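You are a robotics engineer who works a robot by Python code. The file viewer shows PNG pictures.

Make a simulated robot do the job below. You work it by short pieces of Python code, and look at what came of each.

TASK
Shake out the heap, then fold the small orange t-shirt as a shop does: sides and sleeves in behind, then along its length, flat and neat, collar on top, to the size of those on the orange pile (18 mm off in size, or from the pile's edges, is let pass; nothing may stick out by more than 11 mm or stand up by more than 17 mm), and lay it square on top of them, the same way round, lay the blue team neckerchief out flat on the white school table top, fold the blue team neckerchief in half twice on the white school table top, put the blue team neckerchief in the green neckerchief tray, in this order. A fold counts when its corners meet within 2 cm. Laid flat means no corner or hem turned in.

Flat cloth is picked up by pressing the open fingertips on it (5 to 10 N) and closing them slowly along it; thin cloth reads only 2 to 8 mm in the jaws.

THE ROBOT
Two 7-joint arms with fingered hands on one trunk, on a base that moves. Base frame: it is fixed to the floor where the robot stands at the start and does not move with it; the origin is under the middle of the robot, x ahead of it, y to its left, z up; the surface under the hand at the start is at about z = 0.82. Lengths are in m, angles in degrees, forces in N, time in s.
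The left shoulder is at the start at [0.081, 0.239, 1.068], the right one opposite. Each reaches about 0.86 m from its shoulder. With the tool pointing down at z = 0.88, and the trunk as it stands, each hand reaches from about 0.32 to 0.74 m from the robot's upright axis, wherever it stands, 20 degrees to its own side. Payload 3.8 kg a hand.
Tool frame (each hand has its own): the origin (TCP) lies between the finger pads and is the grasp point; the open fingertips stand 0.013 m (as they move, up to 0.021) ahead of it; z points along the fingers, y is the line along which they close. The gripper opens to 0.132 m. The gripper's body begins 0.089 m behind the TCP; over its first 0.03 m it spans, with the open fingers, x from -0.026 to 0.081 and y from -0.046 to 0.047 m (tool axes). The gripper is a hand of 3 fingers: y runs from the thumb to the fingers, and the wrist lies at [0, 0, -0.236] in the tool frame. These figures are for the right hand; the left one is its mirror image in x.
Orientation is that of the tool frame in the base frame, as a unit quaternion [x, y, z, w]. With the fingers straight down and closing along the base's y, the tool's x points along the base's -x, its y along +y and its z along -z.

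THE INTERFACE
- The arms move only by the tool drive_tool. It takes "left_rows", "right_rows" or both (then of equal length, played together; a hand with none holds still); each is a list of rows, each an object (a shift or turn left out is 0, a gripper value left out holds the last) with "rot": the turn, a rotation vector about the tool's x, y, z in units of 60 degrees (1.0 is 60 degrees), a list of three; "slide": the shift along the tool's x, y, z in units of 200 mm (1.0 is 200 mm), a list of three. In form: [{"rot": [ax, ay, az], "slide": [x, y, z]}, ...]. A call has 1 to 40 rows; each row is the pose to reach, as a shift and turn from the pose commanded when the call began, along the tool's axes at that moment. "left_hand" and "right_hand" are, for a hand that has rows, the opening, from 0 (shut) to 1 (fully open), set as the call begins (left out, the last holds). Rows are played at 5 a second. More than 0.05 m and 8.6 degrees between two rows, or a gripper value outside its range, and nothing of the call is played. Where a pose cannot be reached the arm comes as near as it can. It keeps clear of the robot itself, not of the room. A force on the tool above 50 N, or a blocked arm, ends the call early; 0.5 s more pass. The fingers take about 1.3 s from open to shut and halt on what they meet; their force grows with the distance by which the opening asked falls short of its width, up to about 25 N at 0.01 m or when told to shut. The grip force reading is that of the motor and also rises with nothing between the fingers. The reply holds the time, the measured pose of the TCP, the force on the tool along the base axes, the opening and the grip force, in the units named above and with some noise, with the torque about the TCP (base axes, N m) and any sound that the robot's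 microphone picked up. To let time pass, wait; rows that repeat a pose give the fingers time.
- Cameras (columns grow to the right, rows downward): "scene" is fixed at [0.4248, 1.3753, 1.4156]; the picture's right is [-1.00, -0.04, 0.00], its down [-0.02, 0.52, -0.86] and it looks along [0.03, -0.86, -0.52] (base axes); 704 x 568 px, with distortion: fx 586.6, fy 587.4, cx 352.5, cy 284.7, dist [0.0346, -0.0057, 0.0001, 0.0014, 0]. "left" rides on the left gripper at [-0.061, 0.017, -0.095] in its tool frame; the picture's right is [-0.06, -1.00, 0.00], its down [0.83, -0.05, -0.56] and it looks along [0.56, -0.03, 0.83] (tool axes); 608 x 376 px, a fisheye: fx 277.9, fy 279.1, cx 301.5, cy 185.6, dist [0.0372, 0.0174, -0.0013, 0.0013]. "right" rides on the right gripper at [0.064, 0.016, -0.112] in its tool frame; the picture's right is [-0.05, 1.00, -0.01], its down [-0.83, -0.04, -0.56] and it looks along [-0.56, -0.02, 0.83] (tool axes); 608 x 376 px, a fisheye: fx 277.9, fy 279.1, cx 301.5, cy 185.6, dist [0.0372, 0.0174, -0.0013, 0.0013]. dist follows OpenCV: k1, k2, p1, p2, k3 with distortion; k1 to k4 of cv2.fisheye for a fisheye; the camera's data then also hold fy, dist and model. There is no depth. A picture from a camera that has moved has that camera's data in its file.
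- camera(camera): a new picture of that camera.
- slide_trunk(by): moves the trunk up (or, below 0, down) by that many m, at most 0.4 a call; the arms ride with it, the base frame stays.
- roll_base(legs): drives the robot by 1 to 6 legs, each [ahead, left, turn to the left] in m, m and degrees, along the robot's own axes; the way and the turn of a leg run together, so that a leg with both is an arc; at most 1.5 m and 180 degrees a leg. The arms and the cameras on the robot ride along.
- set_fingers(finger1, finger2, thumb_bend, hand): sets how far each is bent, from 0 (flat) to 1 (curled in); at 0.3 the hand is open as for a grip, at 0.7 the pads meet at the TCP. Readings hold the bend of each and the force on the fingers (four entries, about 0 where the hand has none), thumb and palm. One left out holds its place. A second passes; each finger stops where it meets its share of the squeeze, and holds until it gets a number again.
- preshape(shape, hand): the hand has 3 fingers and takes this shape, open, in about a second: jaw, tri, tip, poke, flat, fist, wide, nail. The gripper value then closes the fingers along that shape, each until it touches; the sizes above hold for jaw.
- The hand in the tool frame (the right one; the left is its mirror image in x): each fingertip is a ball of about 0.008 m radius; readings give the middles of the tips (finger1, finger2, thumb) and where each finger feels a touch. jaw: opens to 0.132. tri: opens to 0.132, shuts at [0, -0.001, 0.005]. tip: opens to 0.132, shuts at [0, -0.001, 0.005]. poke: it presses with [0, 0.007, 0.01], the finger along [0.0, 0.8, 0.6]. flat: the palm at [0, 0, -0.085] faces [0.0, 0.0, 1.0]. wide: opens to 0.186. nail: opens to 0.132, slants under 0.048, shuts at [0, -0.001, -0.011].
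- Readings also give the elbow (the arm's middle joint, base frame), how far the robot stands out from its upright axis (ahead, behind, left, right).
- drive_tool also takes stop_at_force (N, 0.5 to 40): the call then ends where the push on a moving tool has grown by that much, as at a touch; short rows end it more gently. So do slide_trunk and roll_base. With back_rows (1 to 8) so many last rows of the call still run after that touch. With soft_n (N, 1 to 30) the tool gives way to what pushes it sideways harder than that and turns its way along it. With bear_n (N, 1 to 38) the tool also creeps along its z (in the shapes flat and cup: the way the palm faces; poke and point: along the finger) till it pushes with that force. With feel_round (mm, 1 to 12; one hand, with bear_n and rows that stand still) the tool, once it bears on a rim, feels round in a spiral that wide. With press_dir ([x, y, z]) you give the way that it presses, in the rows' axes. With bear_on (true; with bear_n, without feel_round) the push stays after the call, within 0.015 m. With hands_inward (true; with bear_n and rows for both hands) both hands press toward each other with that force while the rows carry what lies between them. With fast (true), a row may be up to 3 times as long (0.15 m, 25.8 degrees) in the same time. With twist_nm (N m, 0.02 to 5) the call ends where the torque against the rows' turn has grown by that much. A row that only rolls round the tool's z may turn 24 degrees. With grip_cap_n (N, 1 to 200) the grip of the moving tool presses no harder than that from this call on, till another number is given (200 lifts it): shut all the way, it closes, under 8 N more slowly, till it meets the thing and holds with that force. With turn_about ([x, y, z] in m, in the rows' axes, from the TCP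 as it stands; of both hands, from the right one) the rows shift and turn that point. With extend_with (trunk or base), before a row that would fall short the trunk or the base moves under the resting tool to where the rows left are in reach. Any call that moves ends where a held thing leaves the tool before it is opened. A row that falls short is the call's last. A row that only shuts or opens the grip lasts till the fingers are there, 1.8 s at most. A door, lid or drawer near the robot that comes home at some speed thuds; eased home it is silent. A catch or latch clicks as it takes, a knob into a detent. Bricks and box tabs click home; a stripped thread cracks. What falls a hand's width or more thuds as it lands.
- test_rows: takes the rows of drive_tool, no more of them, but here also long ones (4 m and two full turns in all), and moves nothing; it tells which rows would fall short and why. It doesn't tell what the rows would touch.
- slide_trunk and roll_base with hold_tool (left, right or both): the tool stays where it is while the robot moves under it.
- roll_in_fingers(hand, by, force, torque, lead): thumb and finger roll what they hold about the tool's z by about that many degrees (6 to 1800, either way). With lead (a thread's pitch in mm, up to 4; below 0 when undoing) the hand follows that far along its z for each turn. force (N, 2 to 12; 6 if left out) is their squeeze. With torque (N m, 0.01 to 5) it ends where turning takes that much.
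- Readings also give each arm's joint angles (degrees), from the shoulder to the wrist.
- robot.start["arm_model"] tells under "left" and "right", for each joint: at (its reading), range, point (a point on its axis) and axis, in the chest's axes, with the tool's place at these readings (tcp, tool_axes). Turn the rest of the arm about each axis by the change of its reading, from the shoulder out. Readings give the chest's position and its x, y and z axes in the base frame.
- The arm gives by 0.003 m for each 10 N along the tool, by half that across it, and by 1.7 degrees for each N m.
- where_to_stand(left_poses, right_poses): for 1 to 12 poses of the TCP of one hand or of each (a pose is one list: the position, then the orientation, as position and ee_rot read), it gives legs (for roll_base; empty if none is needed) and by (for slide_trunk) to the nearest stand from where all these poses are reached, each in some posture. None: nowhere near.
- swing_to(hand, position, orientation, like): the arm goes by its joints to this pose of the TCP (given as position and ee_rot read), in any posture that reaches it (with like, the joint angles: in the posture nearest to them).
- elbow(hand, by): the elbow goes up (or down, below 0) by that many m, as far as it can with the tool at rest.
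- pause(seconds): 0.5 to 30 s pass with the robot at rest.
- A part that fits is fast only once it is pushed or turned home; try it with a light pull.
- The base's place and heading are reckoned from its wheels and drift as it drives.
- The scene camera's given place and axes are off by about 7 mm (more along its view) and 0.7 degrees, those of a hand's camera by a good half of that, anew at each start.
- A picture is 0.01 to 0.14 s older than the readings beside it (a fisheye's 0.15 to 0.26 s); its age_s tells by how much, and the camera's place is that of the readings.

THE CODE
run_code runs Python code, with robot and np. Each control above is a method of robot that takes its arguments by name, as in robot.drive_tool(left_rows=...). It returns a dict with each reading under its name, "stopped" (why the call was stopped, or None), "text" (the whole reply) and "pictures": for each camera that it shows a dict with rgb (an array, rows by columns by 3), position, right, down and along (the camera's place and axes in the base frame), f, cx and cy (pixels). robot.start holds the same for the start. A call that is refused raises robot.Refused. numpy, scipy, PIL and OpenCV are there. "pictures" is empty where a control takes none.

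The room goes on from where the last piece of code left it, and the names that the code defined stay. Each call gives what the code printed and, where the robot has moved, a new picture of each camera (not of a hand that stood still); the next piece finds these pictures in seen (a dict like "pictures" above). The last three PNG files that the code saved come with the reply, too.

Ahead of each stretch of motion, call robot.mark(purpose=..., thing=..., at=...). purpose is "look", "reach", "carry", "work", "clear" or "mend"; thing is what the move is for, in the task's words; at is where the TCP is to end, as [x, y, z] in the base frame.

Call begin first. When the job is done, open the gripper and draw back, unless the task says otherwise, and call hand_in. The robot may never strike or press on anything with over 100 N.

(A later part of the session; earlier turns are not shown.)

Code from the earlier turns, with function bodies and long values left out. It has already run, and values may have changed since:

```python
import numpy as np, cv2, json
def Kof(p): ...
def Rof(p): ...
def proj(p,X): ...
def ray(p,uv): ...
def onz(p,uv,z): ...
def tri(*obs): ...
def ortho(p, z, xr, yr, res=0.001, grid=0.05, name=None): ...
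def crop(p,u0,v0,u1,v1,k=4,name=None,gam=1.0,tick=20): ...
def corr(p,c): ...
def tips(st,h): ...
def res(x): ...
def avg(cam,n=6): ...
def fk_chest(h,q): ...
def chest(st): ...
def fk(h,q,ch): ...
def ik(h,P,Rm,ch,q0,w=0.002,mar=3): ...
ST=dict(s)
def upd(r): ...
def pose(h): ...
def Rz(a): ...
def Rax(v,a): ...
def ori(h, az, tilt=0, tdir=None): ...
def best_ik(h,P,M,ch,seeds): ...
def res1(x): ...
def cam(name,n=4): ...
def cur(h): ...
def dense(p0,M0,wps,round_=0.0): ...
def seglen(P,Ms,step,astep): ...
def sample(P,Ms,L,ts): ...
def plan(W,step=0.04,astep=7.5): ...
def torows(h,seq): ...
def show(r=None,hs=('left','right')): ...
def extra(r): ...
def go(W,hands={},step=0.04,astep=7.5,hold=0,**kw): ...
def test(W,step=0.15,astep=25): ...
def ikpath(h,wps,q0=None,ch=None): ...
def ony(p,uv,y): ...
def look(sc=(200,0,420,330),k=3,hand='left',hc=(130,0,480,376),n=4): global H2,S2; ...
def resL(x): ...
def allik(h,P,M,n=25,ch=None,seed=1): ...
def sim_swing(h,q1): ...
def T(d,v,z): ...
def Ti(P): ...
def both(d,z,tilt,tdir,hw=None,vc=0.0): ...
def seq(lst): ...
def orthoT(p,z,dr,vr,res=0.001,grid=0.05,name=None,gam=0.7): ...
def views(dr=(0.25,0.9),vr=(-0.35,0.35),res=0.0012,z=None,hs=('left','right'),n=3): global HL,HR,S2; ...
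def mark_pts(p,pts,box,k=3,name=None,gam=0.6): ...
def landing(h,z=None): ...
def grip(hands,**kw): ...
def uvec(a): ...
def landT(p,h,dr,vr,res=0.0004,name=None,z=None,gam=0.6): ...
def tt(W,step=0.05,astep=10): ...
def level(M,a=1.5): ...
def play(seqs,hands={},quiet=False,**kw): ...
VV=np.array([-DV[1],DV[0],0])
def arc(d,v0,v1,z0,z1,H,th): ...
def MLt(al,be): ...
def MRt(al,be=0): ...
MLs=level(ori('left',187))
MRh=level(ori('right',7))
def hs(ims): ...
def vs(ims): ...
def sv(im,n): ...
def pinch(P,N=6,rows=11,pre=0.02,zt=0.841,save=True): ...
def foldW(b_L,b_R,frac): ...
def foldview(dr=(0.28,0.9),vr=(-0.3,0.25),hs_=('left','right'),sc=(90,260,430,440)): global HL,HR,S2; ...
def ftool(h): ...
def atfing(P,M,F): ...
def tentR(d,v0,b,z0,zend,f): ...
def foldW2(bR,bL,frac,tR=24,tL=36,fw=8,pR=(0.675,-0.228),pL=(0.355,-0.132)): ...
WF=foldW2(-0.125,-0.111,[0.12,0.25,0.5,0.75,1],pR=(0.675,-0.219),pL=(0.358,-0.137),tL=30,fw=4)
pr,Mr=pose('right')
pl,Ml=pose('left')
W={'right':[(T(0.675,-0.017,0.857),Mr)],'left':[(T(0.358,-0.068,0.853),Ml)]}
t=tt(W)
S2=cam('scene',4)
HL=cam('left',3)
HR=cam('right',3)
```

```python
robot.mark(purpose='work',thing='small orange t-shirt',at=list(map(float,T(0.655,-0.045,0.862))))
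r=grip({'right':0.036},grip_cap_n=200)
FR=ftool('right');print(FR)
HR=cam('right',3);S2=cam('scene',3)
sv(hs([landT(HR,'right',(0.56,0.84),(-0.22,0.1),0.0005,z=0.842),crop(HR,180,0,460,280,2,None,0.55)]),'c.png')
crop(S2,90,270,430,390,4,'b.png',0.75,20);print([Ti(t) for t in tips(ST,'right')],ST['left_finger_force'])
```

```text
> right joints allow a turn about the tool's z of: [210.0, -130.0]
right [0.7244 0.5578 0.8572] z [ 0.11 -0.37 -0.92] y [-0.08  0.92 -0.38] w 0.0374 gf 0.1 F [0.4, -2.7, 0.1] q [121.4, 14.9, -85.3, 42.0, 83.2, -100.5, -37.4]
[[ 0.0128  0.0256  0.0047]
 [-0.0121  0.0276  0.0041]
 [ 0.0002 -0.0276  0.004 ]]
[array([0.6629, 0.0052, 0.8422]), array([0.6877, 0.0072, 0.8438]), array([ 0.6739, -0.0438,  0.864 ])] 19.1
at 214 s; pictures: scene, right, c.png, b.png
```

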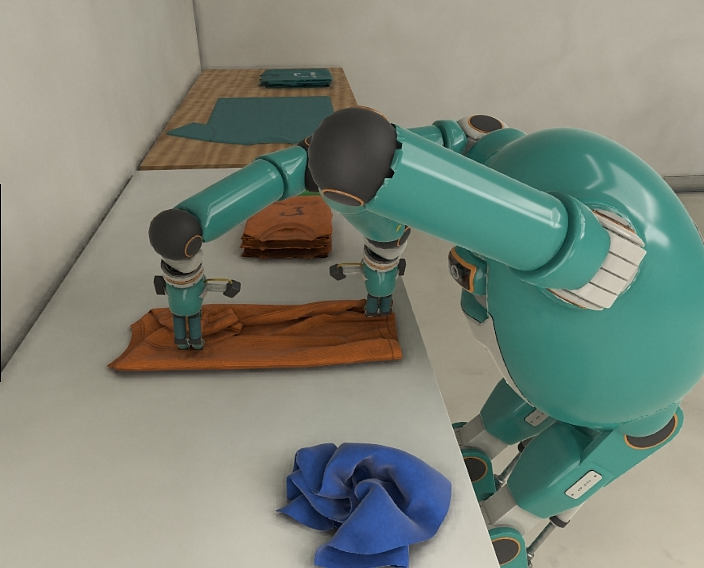

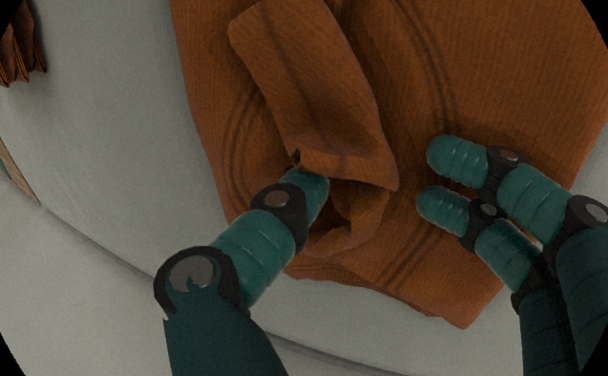

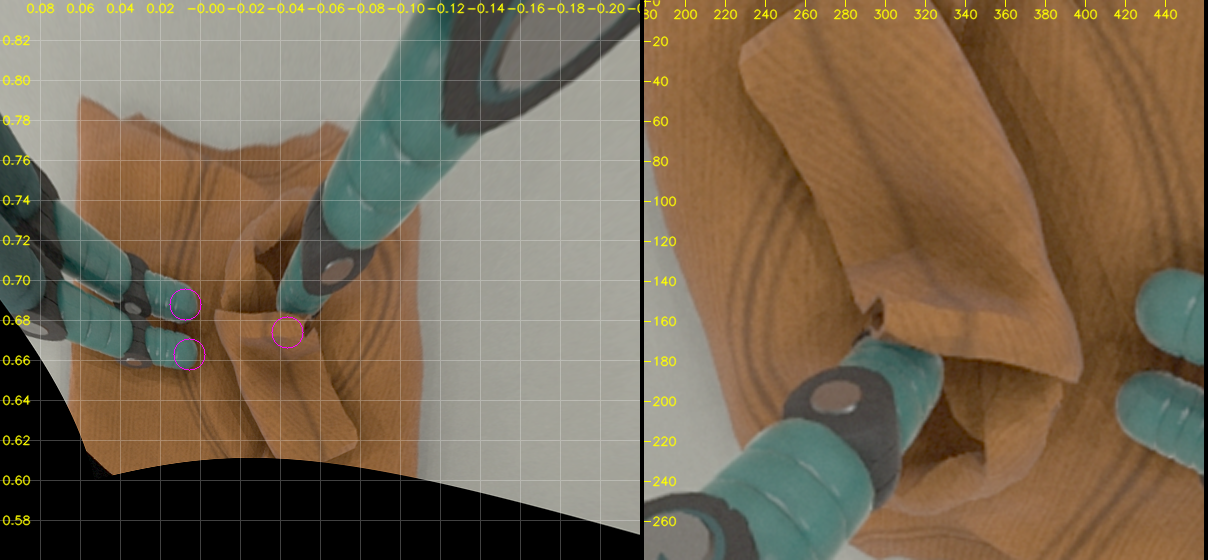

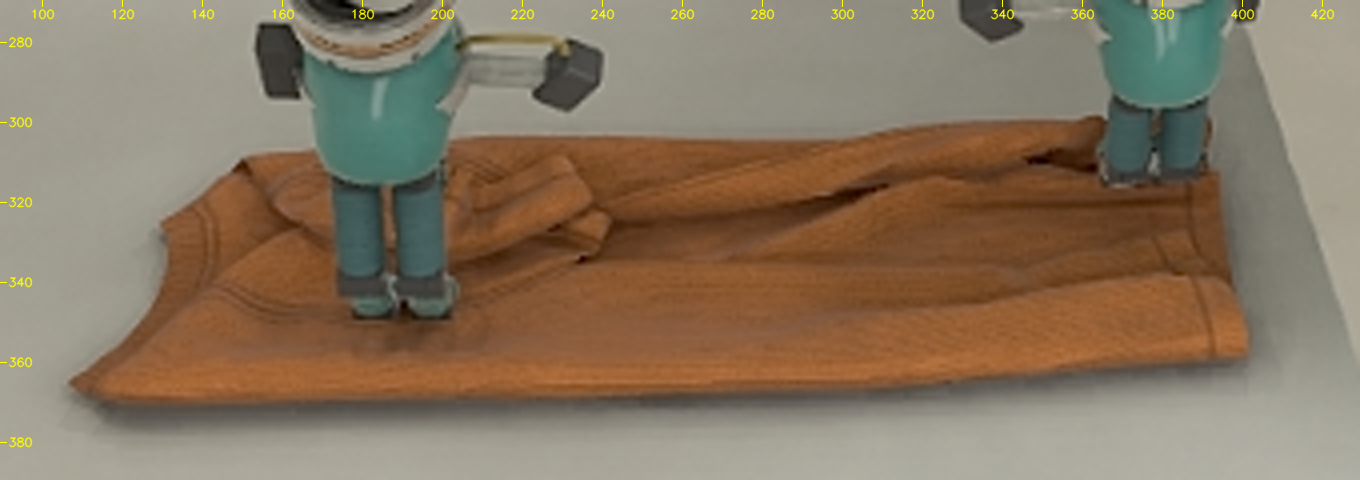

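```python
def sc(n=4):
    p=cam('scene',n);p['position']=p['position']+0.008*VV;return p
S3=sc()
for a,b in [((229,30),(231,309)),((465,327),(108,365)),((396,189),(207,331)),((284,272),(130,325))]:
    X,e=tri((HR,a),(S3,b));print(Ti(X),e)
def atthumb(P,M,F): return P-M@F[2]
MRt=ori('right',7,14,97)
pr,Mr=pose('right')
th=[(0.668,-0.085,0.868),(0.660,-0.092,0.851),(0.660,-0.06,0.851),(0.660,-0.02,0.850),(0.658,0.015,0.847),(0.655,0.04,0.853)]
W={'right':[(atthumb(T(*p),MRt,FR),MRt) for p in th]}
print(tt(W));p,M=W['right'][1];print([Ti(p+M@f).round(3) for f in FR])
```

```text
[ 0.6163 -0.0669  0.8566] [0.0016, 0.0016]
[0.7957 0.0609 0.8411] [0.0029, 0.0029]
[ 0.657  -0.0047  0.8618] [0.01, 0.01]
[ 0.7999 -0.0824  0.8255] [0.0013, 0.0013]
['every row is in reach']
[array([ 0.647, -0.04 ,  0.863]), array([ 0.672, -0.038,  0.864]), array([ 0.66 , -0.092,  0.851])]
at 214 s; pictures: scene
```

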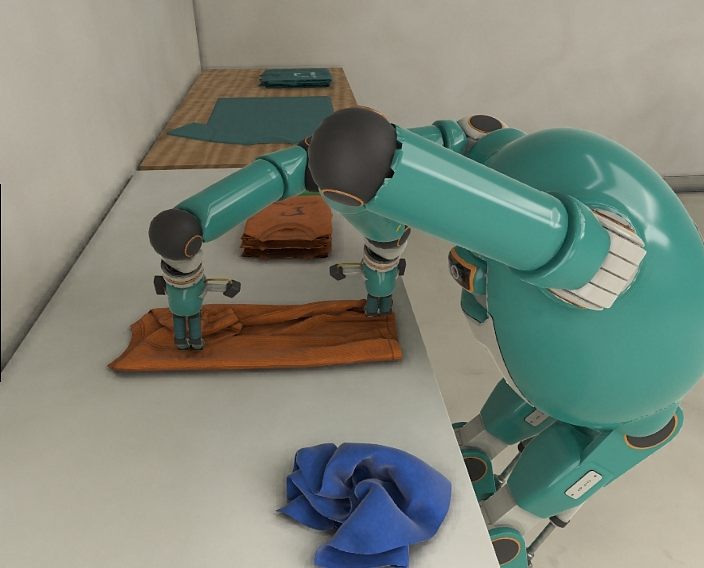

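```python
MRt=ori('right',7,20,97)
Fw=np.array([[0.012,0.042,0.005],[-0.012,0.042,0.005],[0,-0.043,0.004]])
W={'right':[(T(0.673,-0.022,0.878),ori('right',7,8,-83)),(atthumb(T(0.664,-0.082,0.872),MRt,Fw),MRt),(atthumb(T(0.658,-0.086,0.851),MRt,Fw),MRt)]}
t=tt(W);print(t)
robot.mark(purpose='work',thing='small orange t-shirt',at=list(map(float,W['right'][-1][0])))
r=go(W,hands={'right':0.068},step=0.025)
FR=ftool('right');print(FR,[Ti(t) for t in tips(ST,'right')])
HR=cam('right',3);S2=sc(3)
sv(hs([landT(HR,'right',(0.56,0.84),(-0.22,0.1),0.0005,z=0.842),crop(HR,180,0,460,280,2,None,0.55)]),'c.png')
crop(S2,90,270,430,390,4,'b.png',0.75,20);
```

```text
['every row is in reach']
  > right joints allow a turn about the tool's z of: [210.0, -130.0]
right [0.7119 0.5261 0.8697] z [-0.04  0.34 -0.94] y [-0.12  0.93  0.34] w 0.0672 gf 0.1 F [1.5, -3.4, -0.5] q [105.4, 47.1, -64.7, 76.0, 98.3, -79.5, -39.1]
[[ 0.0122  0.0417  0.0051]
 [-0.0127  0.0416  0.0047]
 [ 0.     -0.0427  0.0035]] [array([ 0.646 , -0.0058,  0.879 ]), array([ 0.6709, -0.0059,  0.8794]), array([ 0.6585, -0.0857,  0.8519])]
at 216 s; pictures: scene, right, c.png, b.png
```

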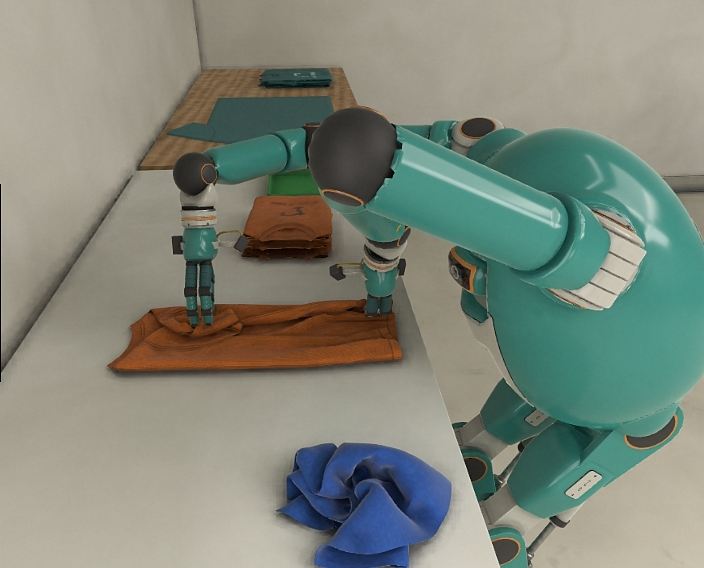

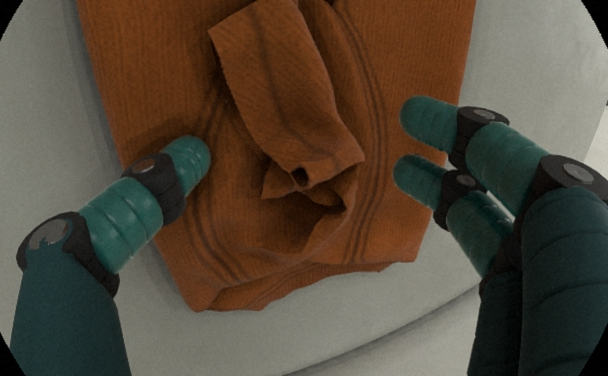

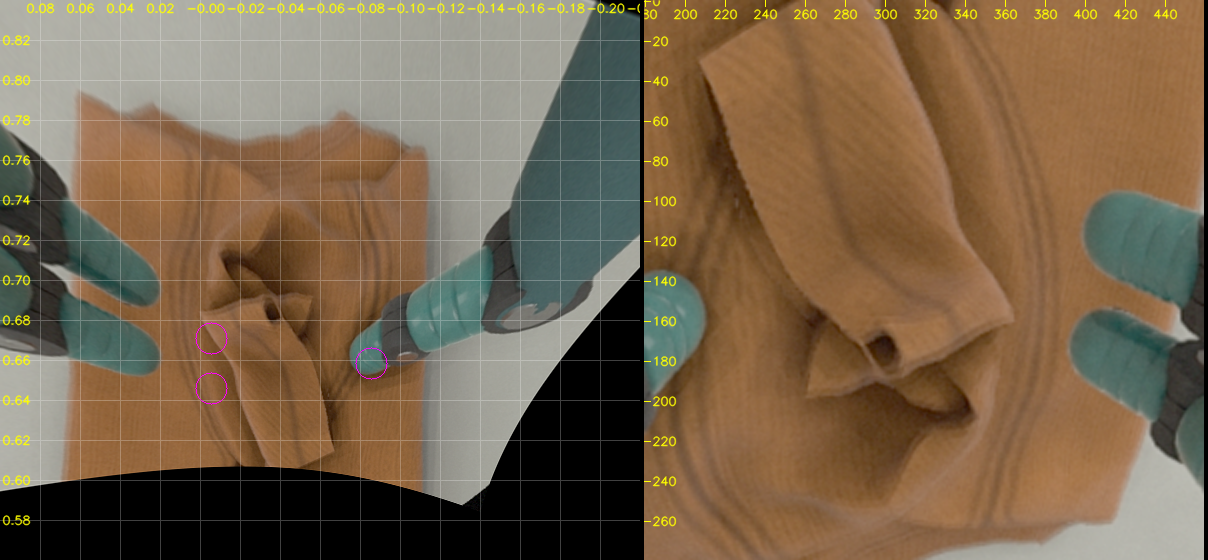

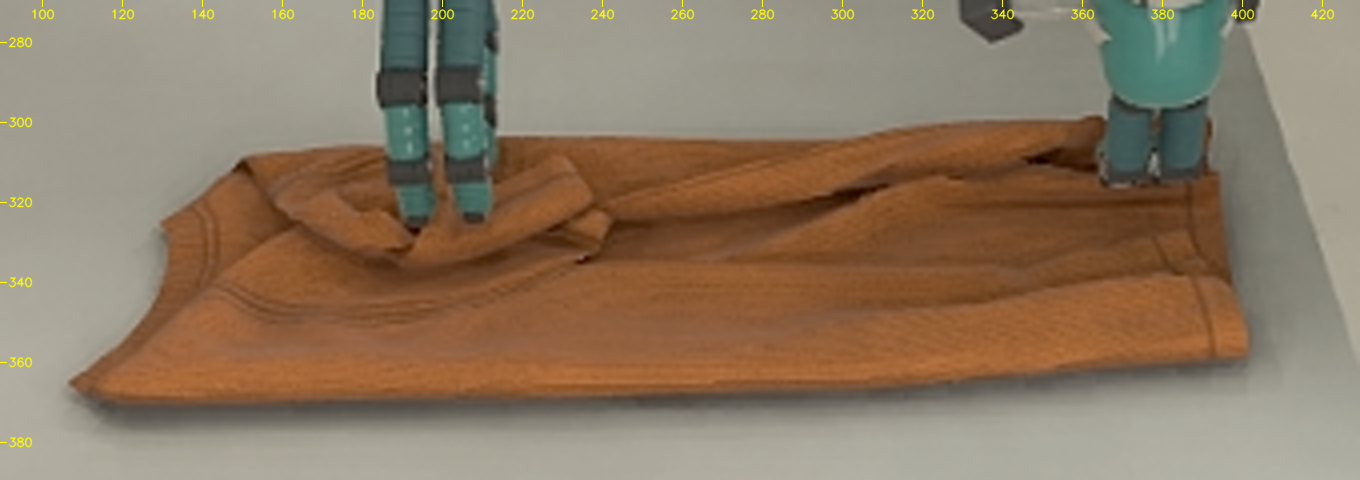

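```python
th=[(0.660,-0.06,0.851),(0.665,-0.03,0.851),(0.670,0.0,0.850),(0.672,0.022,0.848)]
W={'right':[(atthumb(T(*p),MRt,FR),MRt) for p in th]}
t=tt(W);print(t)
robot.mark(purpose='work',thing='small orange t-shirt',at=list(map(float,W['right'][-1][0])))
r=go(W,step=0.014)
HR=cam('right',3);S2=sc(3)
sv(hs([landT(HR,'right',(0.56,0.84),(-0.22,0.1),0.0005,z=0.836),crop(HR,40,0,320,280,2,None,0.55)]),'c.png')
crop(S2,90,270,430,390,4,'b.png',0.75,20);
```

```text
['every row is in reach']
  > right joints allow a turn about the tool's z of: [210.0, -130.0]
right [0.712  0.6344 0.8655] z [-0.05  0.34 -0.94] y [-0.11  0.93  0.34] w 0.068 gf 0.1 F [-0.7, -4.7, 0.1] q [111.2, 29.3, -66.7, 58.3, 96.2, -78.7, -38.1]
at 218 s; pictures: scene, right, c.png, b.png
```

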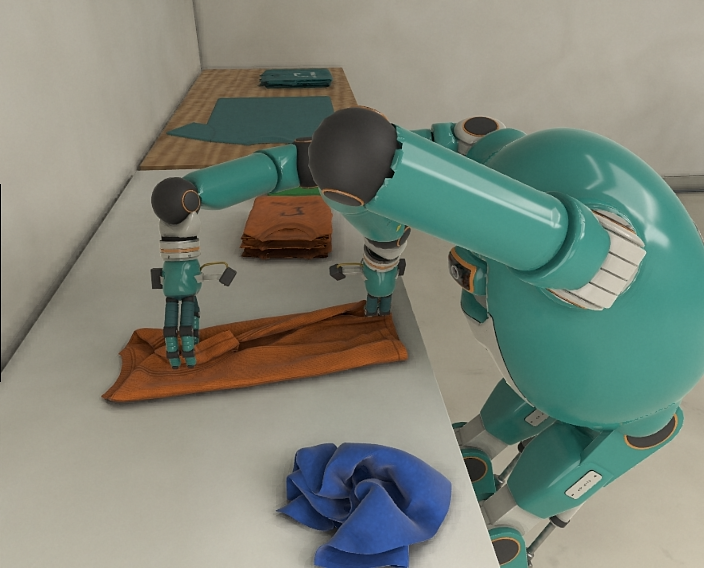

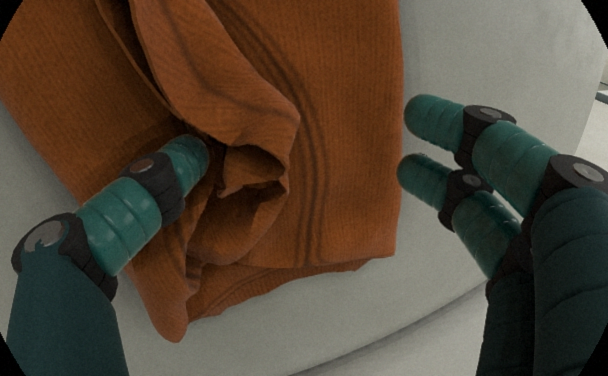

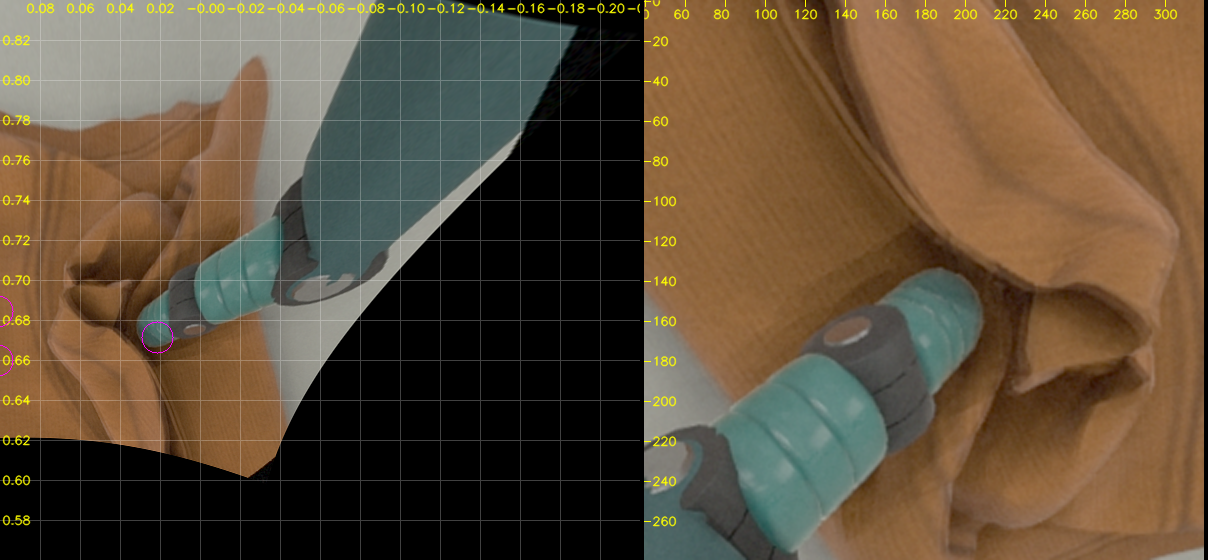

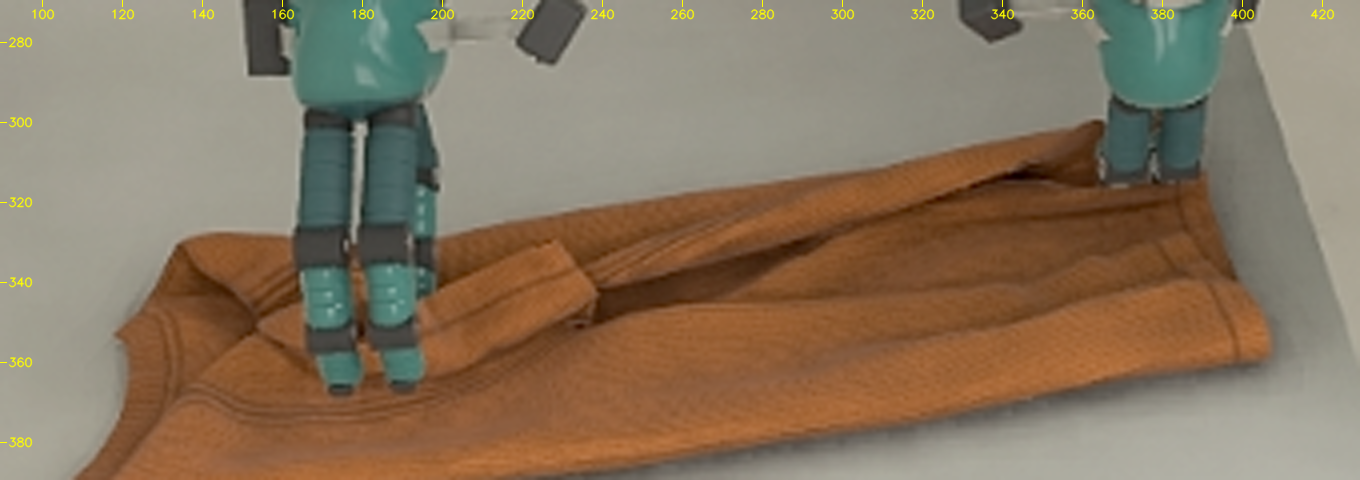

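```python
S2=sc(5);HR=cam('right',4);HL=cam('left',3)
orthoT(S2,0.831,(0.28,0.86),(-0.2,0.2),0.0006,0.02,name='a.png')
landT(HR,'right',(0.58,0.84),(-0.08,0.2),0.0004,'c.png',z=0.836)
sv(hs([crop(HR,0,0,608,376,2,None,0.55,40)]),'b.png')
```

```text
at 218 s; pictures: a.png, c.png, b.png
```

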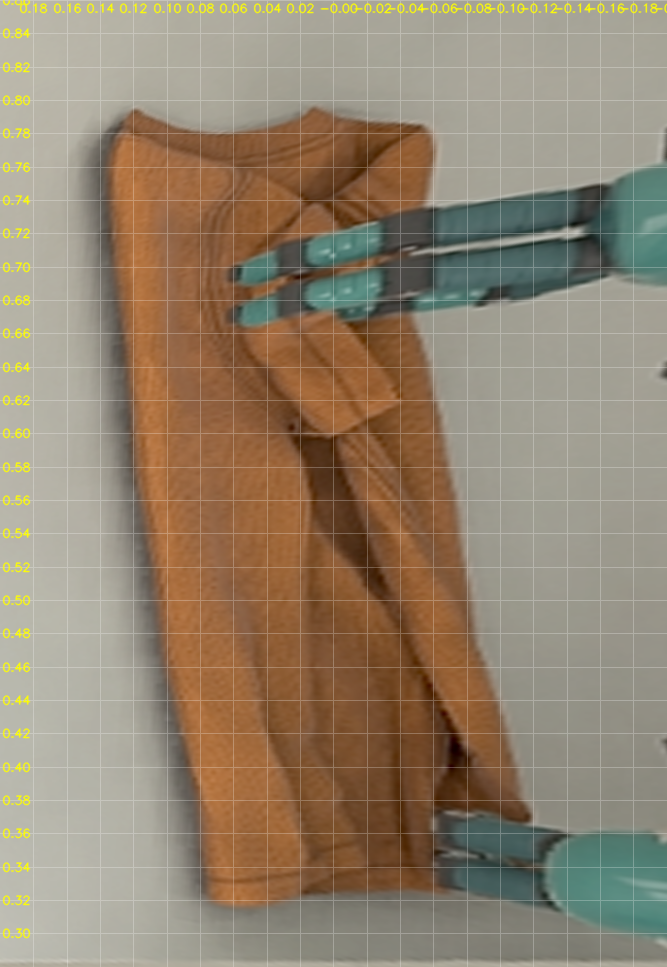

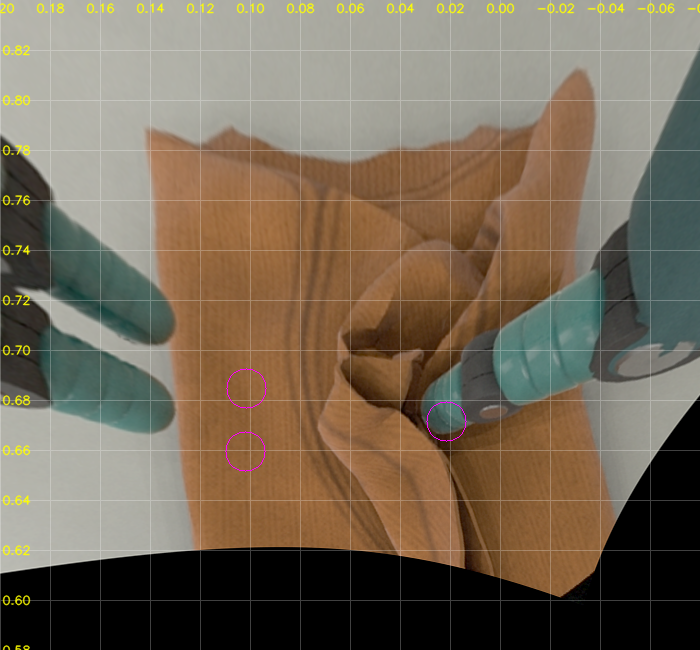

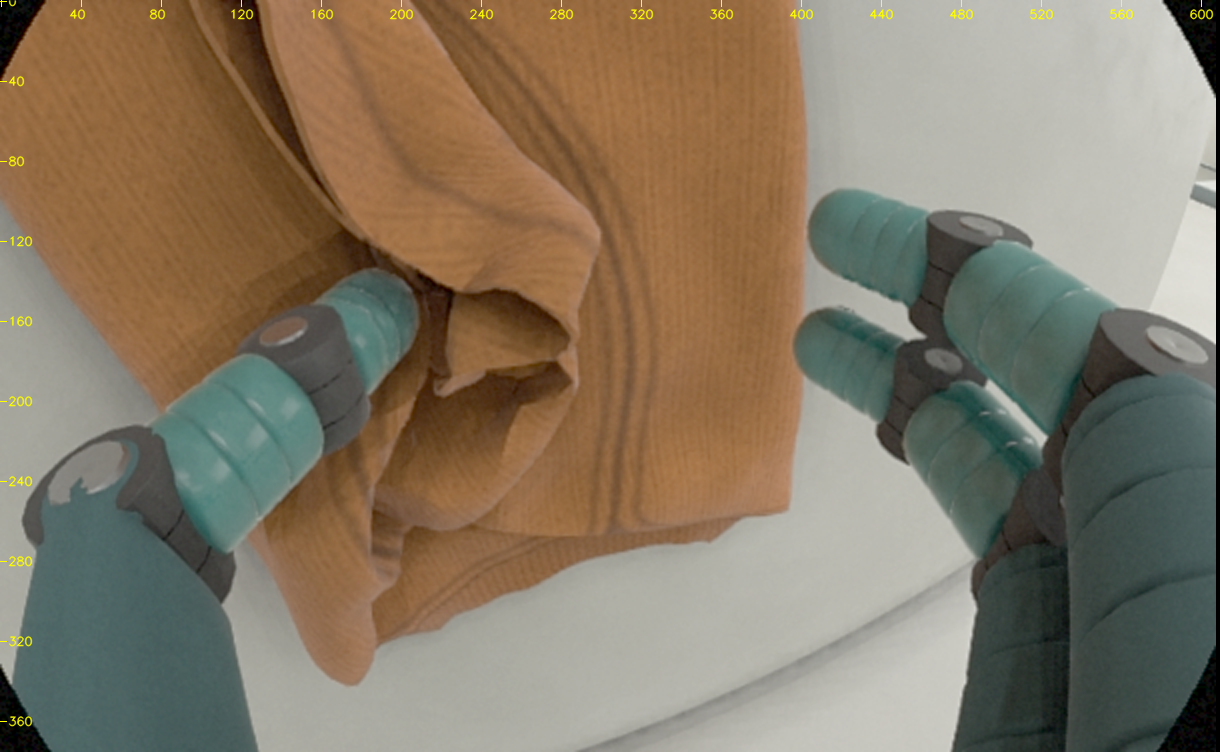

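```python
th=[(0.671,0.005,0.850),(0.670,-0.018,0.851)]
W={'right':[(atthumb(T(*p),MRt,FR),MRt) for p in th]}
robot.mark(purpose='mend',thing='small orange t-shirt',at=list(map(float,W['right'][-1][0])))
r=go(W,step=0.012)
S2=sc(4);HR=cam('right',3)
sv(hs([orthoT(S2,0.831,(0.28,0.86),(-0.2,0.2),0.0008,0.02),landT(HR,'right',(0.58,0.84),(-0.12,0.16),0.0004,z=0.834)]),'a.png')
sv(hs([crop(HR,0,0,608,376,2,None,0.55,40)]),'b.png')
```

```text
> right joints allow a turn about the tool's z of: [210.0, -130.0]
right [0.716  0.5948 0.8687] z [-0.04  0.34 -0.94] y [-0.11  0.93  0.34] w 0.0672 gf 0.1 F [1.1, -3.6, -0.4] q [109.6, 36.1, -66.9, 65.0, 97.6, -78.6, -38.4]
at 219 s; pictures: scene, right, a.png, b.png
```

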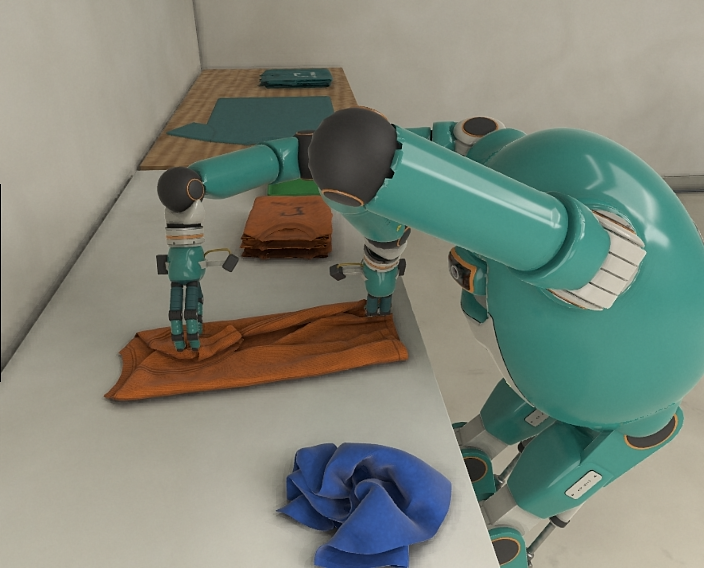

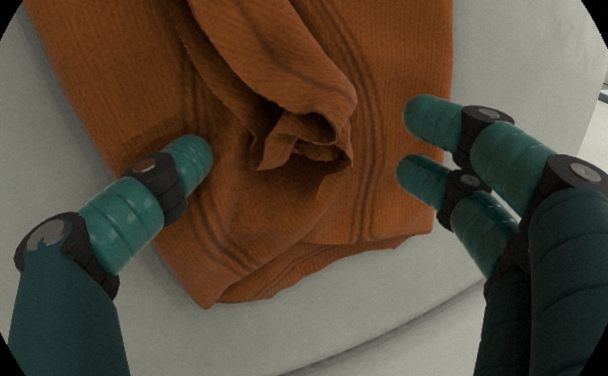

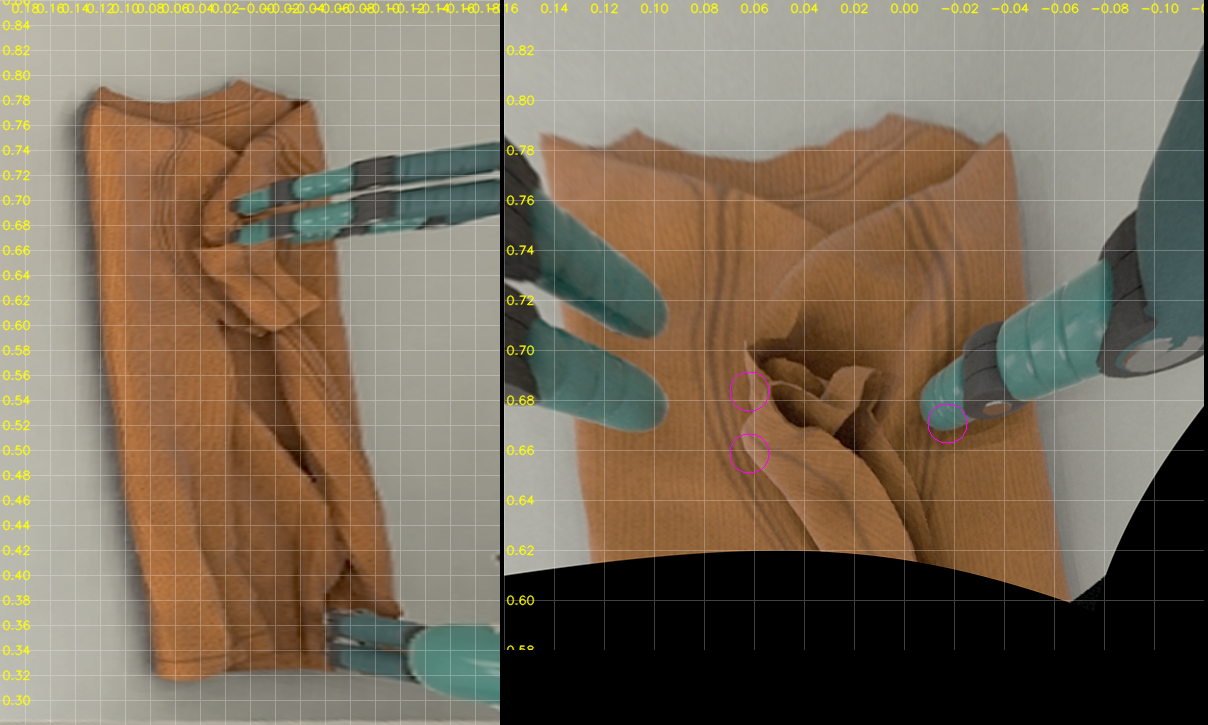

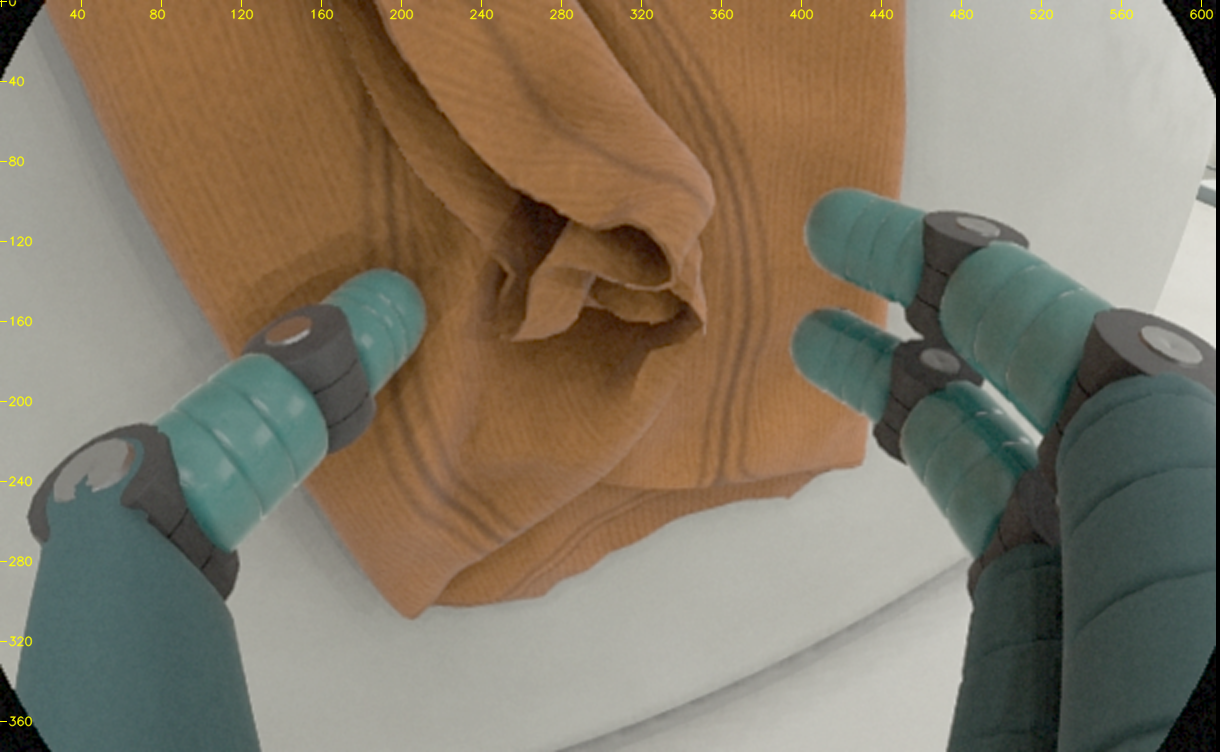

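```python
th=[(0.668,-0.017,0.860),(0.662,0.01,0.860),(0.658,0.045,0.860)]
W={'right':[(atthumb(T(*p),MRt,FR),MRt) for p in th]}
robot.mark(purpose='work',thing='small orange t-shirt',at=list(map(float,W['right'][-1][0])))
r=go(W,step=0.014)
S2=sc(4);HR=cam('right',3)
sv(hs([orthoT(S2,0.831,(0.28,0.86),(-0.2,0.2),0.0008,0.02),landT(HR,'right',(0.58,0.84),(-0.1,0.18),0.0004,z=0.834)]),'a.png')
sv(vs([crop(HR,0,0,608,376,2,None,0.55,40),crop(S2,90,300,330,410,5,None,0.75,20)]),'b.png')
```

```text
> right joints allow a turn about the tool's z of: [210.0, -130.0]
right [0.6953 0.6556 0.878 ] z [-0.04  0.34 -0.94] y [-0.11  0.93  0.34] w 0.068 gf 0.1 F [0.8, -4.4, -0.9] q [112.8, 27.7, -66.6, 60.0, 95.9, -79.0, -34.3]
at 221 s; pictures: scene, right, a.png, b.png
```

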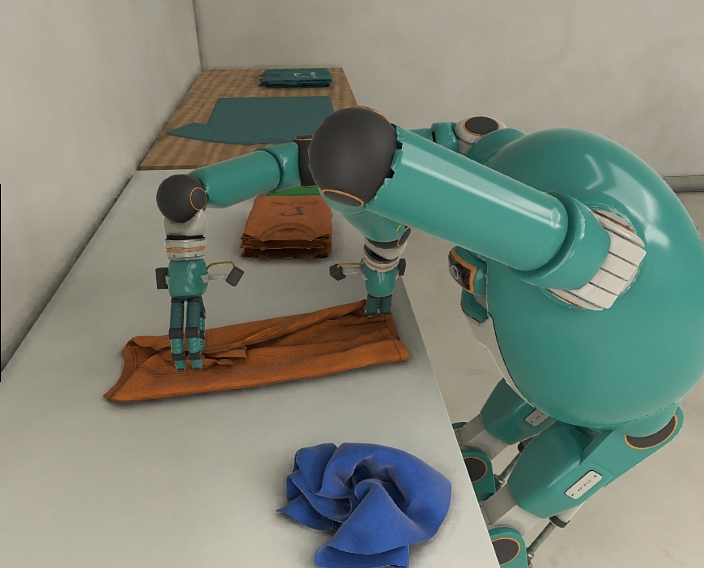

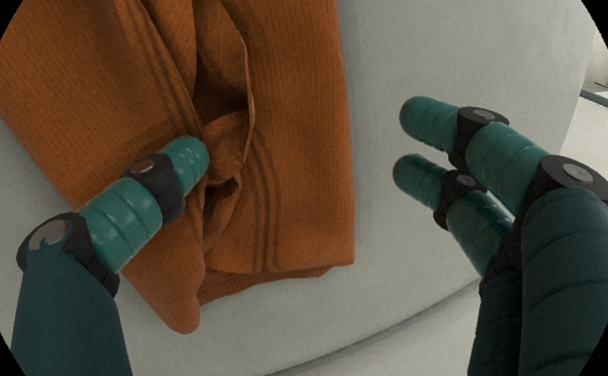

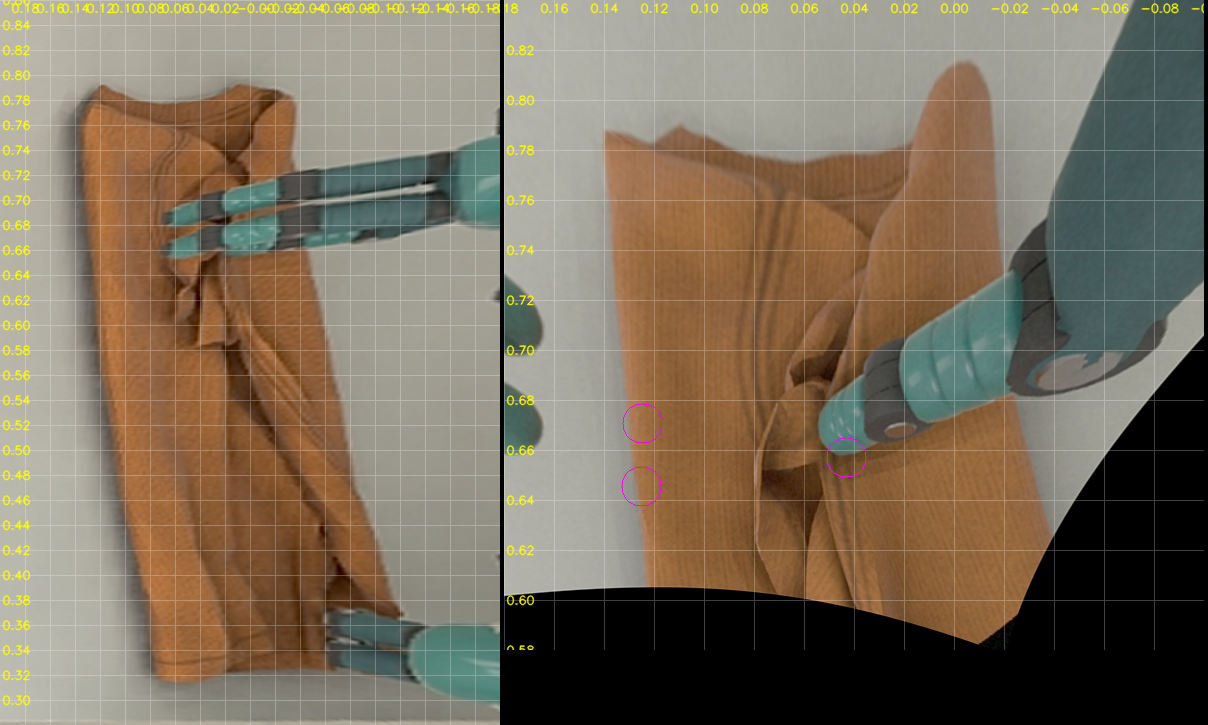

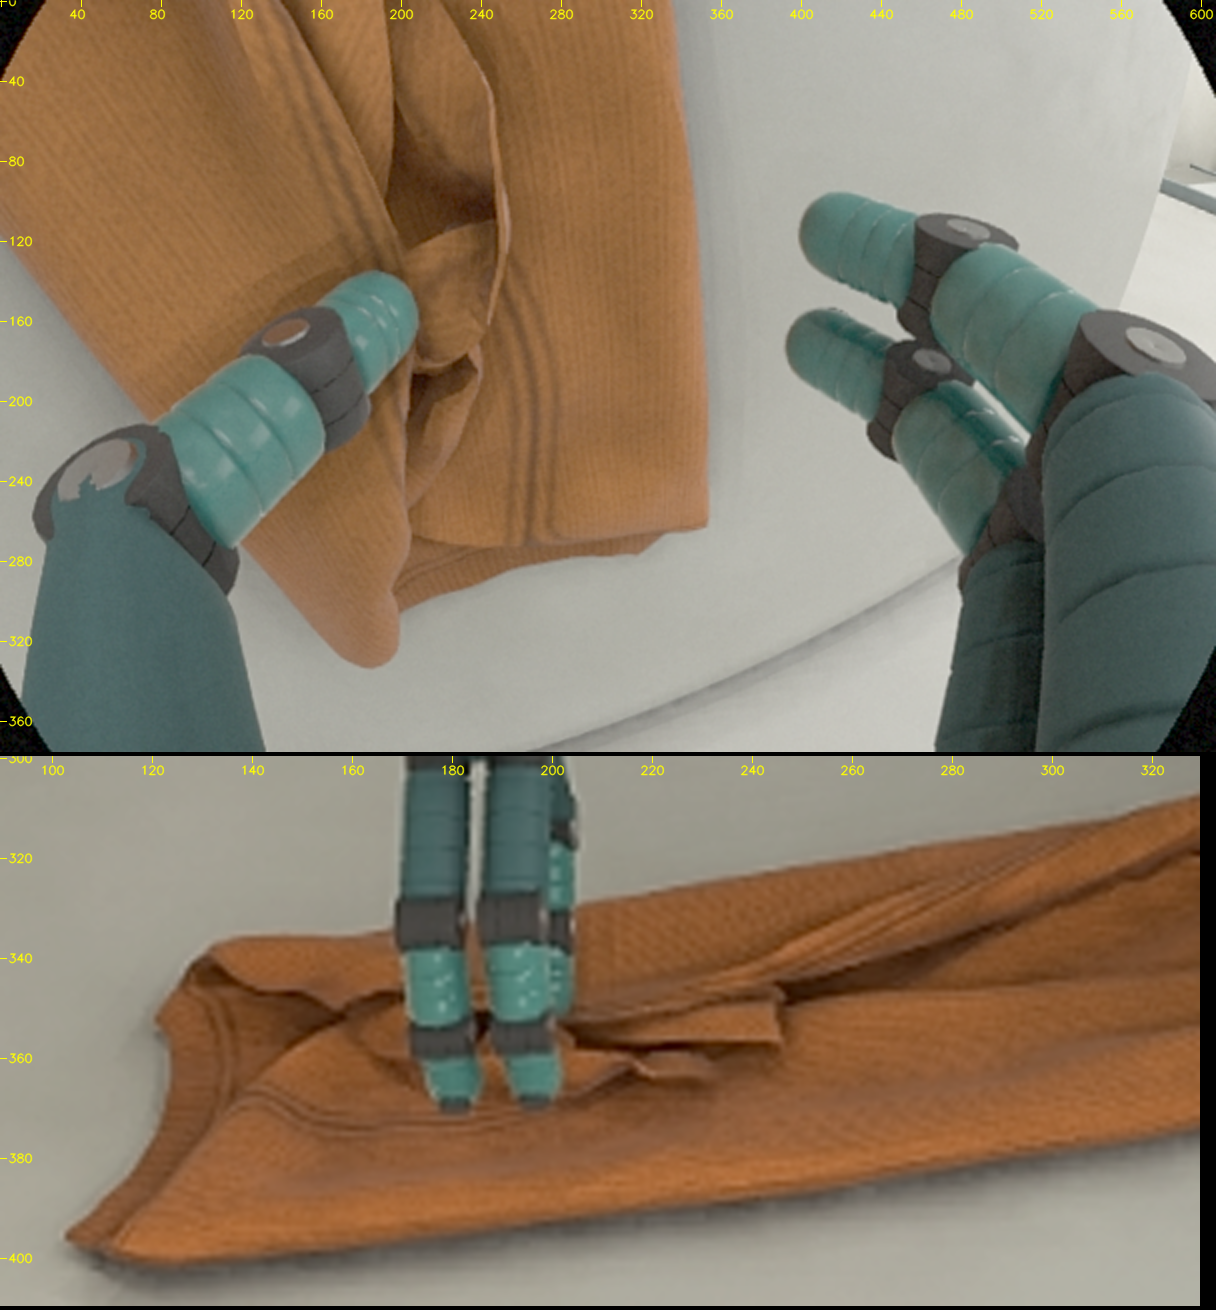

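```python
th=[(0.661,0.02,0.857),(0.665,-0.005,0.854),(0.668,-0.020,0.852)]
W={'right':[(atthumb(T(*p),MRt,FR),MRt) for p in th]}
robot.mark(purpose='mend',thing='small orange t-shirt',at=list(map(float,W['right'][-1][0])))
r=go(W,step=0.012)
S2=sc(4);HR=cam('right',3)
sv(hs([orthoT(S2,0.831,(0.28,0.86),(-0.2,0.2),0.0008,0.02),landT(HR,'right',(0.58,0.84),(-0.1,0.18),0.0004,z=0.834)]),'a.png')
sv(vs([crop(HR,0,0,608,376,2,None,0.55,40),crop(S2,90,300,330,410,5,None,0.75,20)]),'b.png')
```

```text
> right joints allow a turn about the tool's z of: [210.0, -130.0]
right [0.7139 0.5918 0.8698] z [-0.04  0.34 -0.94] y [-0.12  0.93  0.35] w 0.0676 gf 0.1 F [0.9, -3.5, -0.6] q [109.1, 37.0, -66.3, 66.7, 97.2, -78.5, -38.2]
at 223 s; pictures: scene, right, a.png, b.png
```

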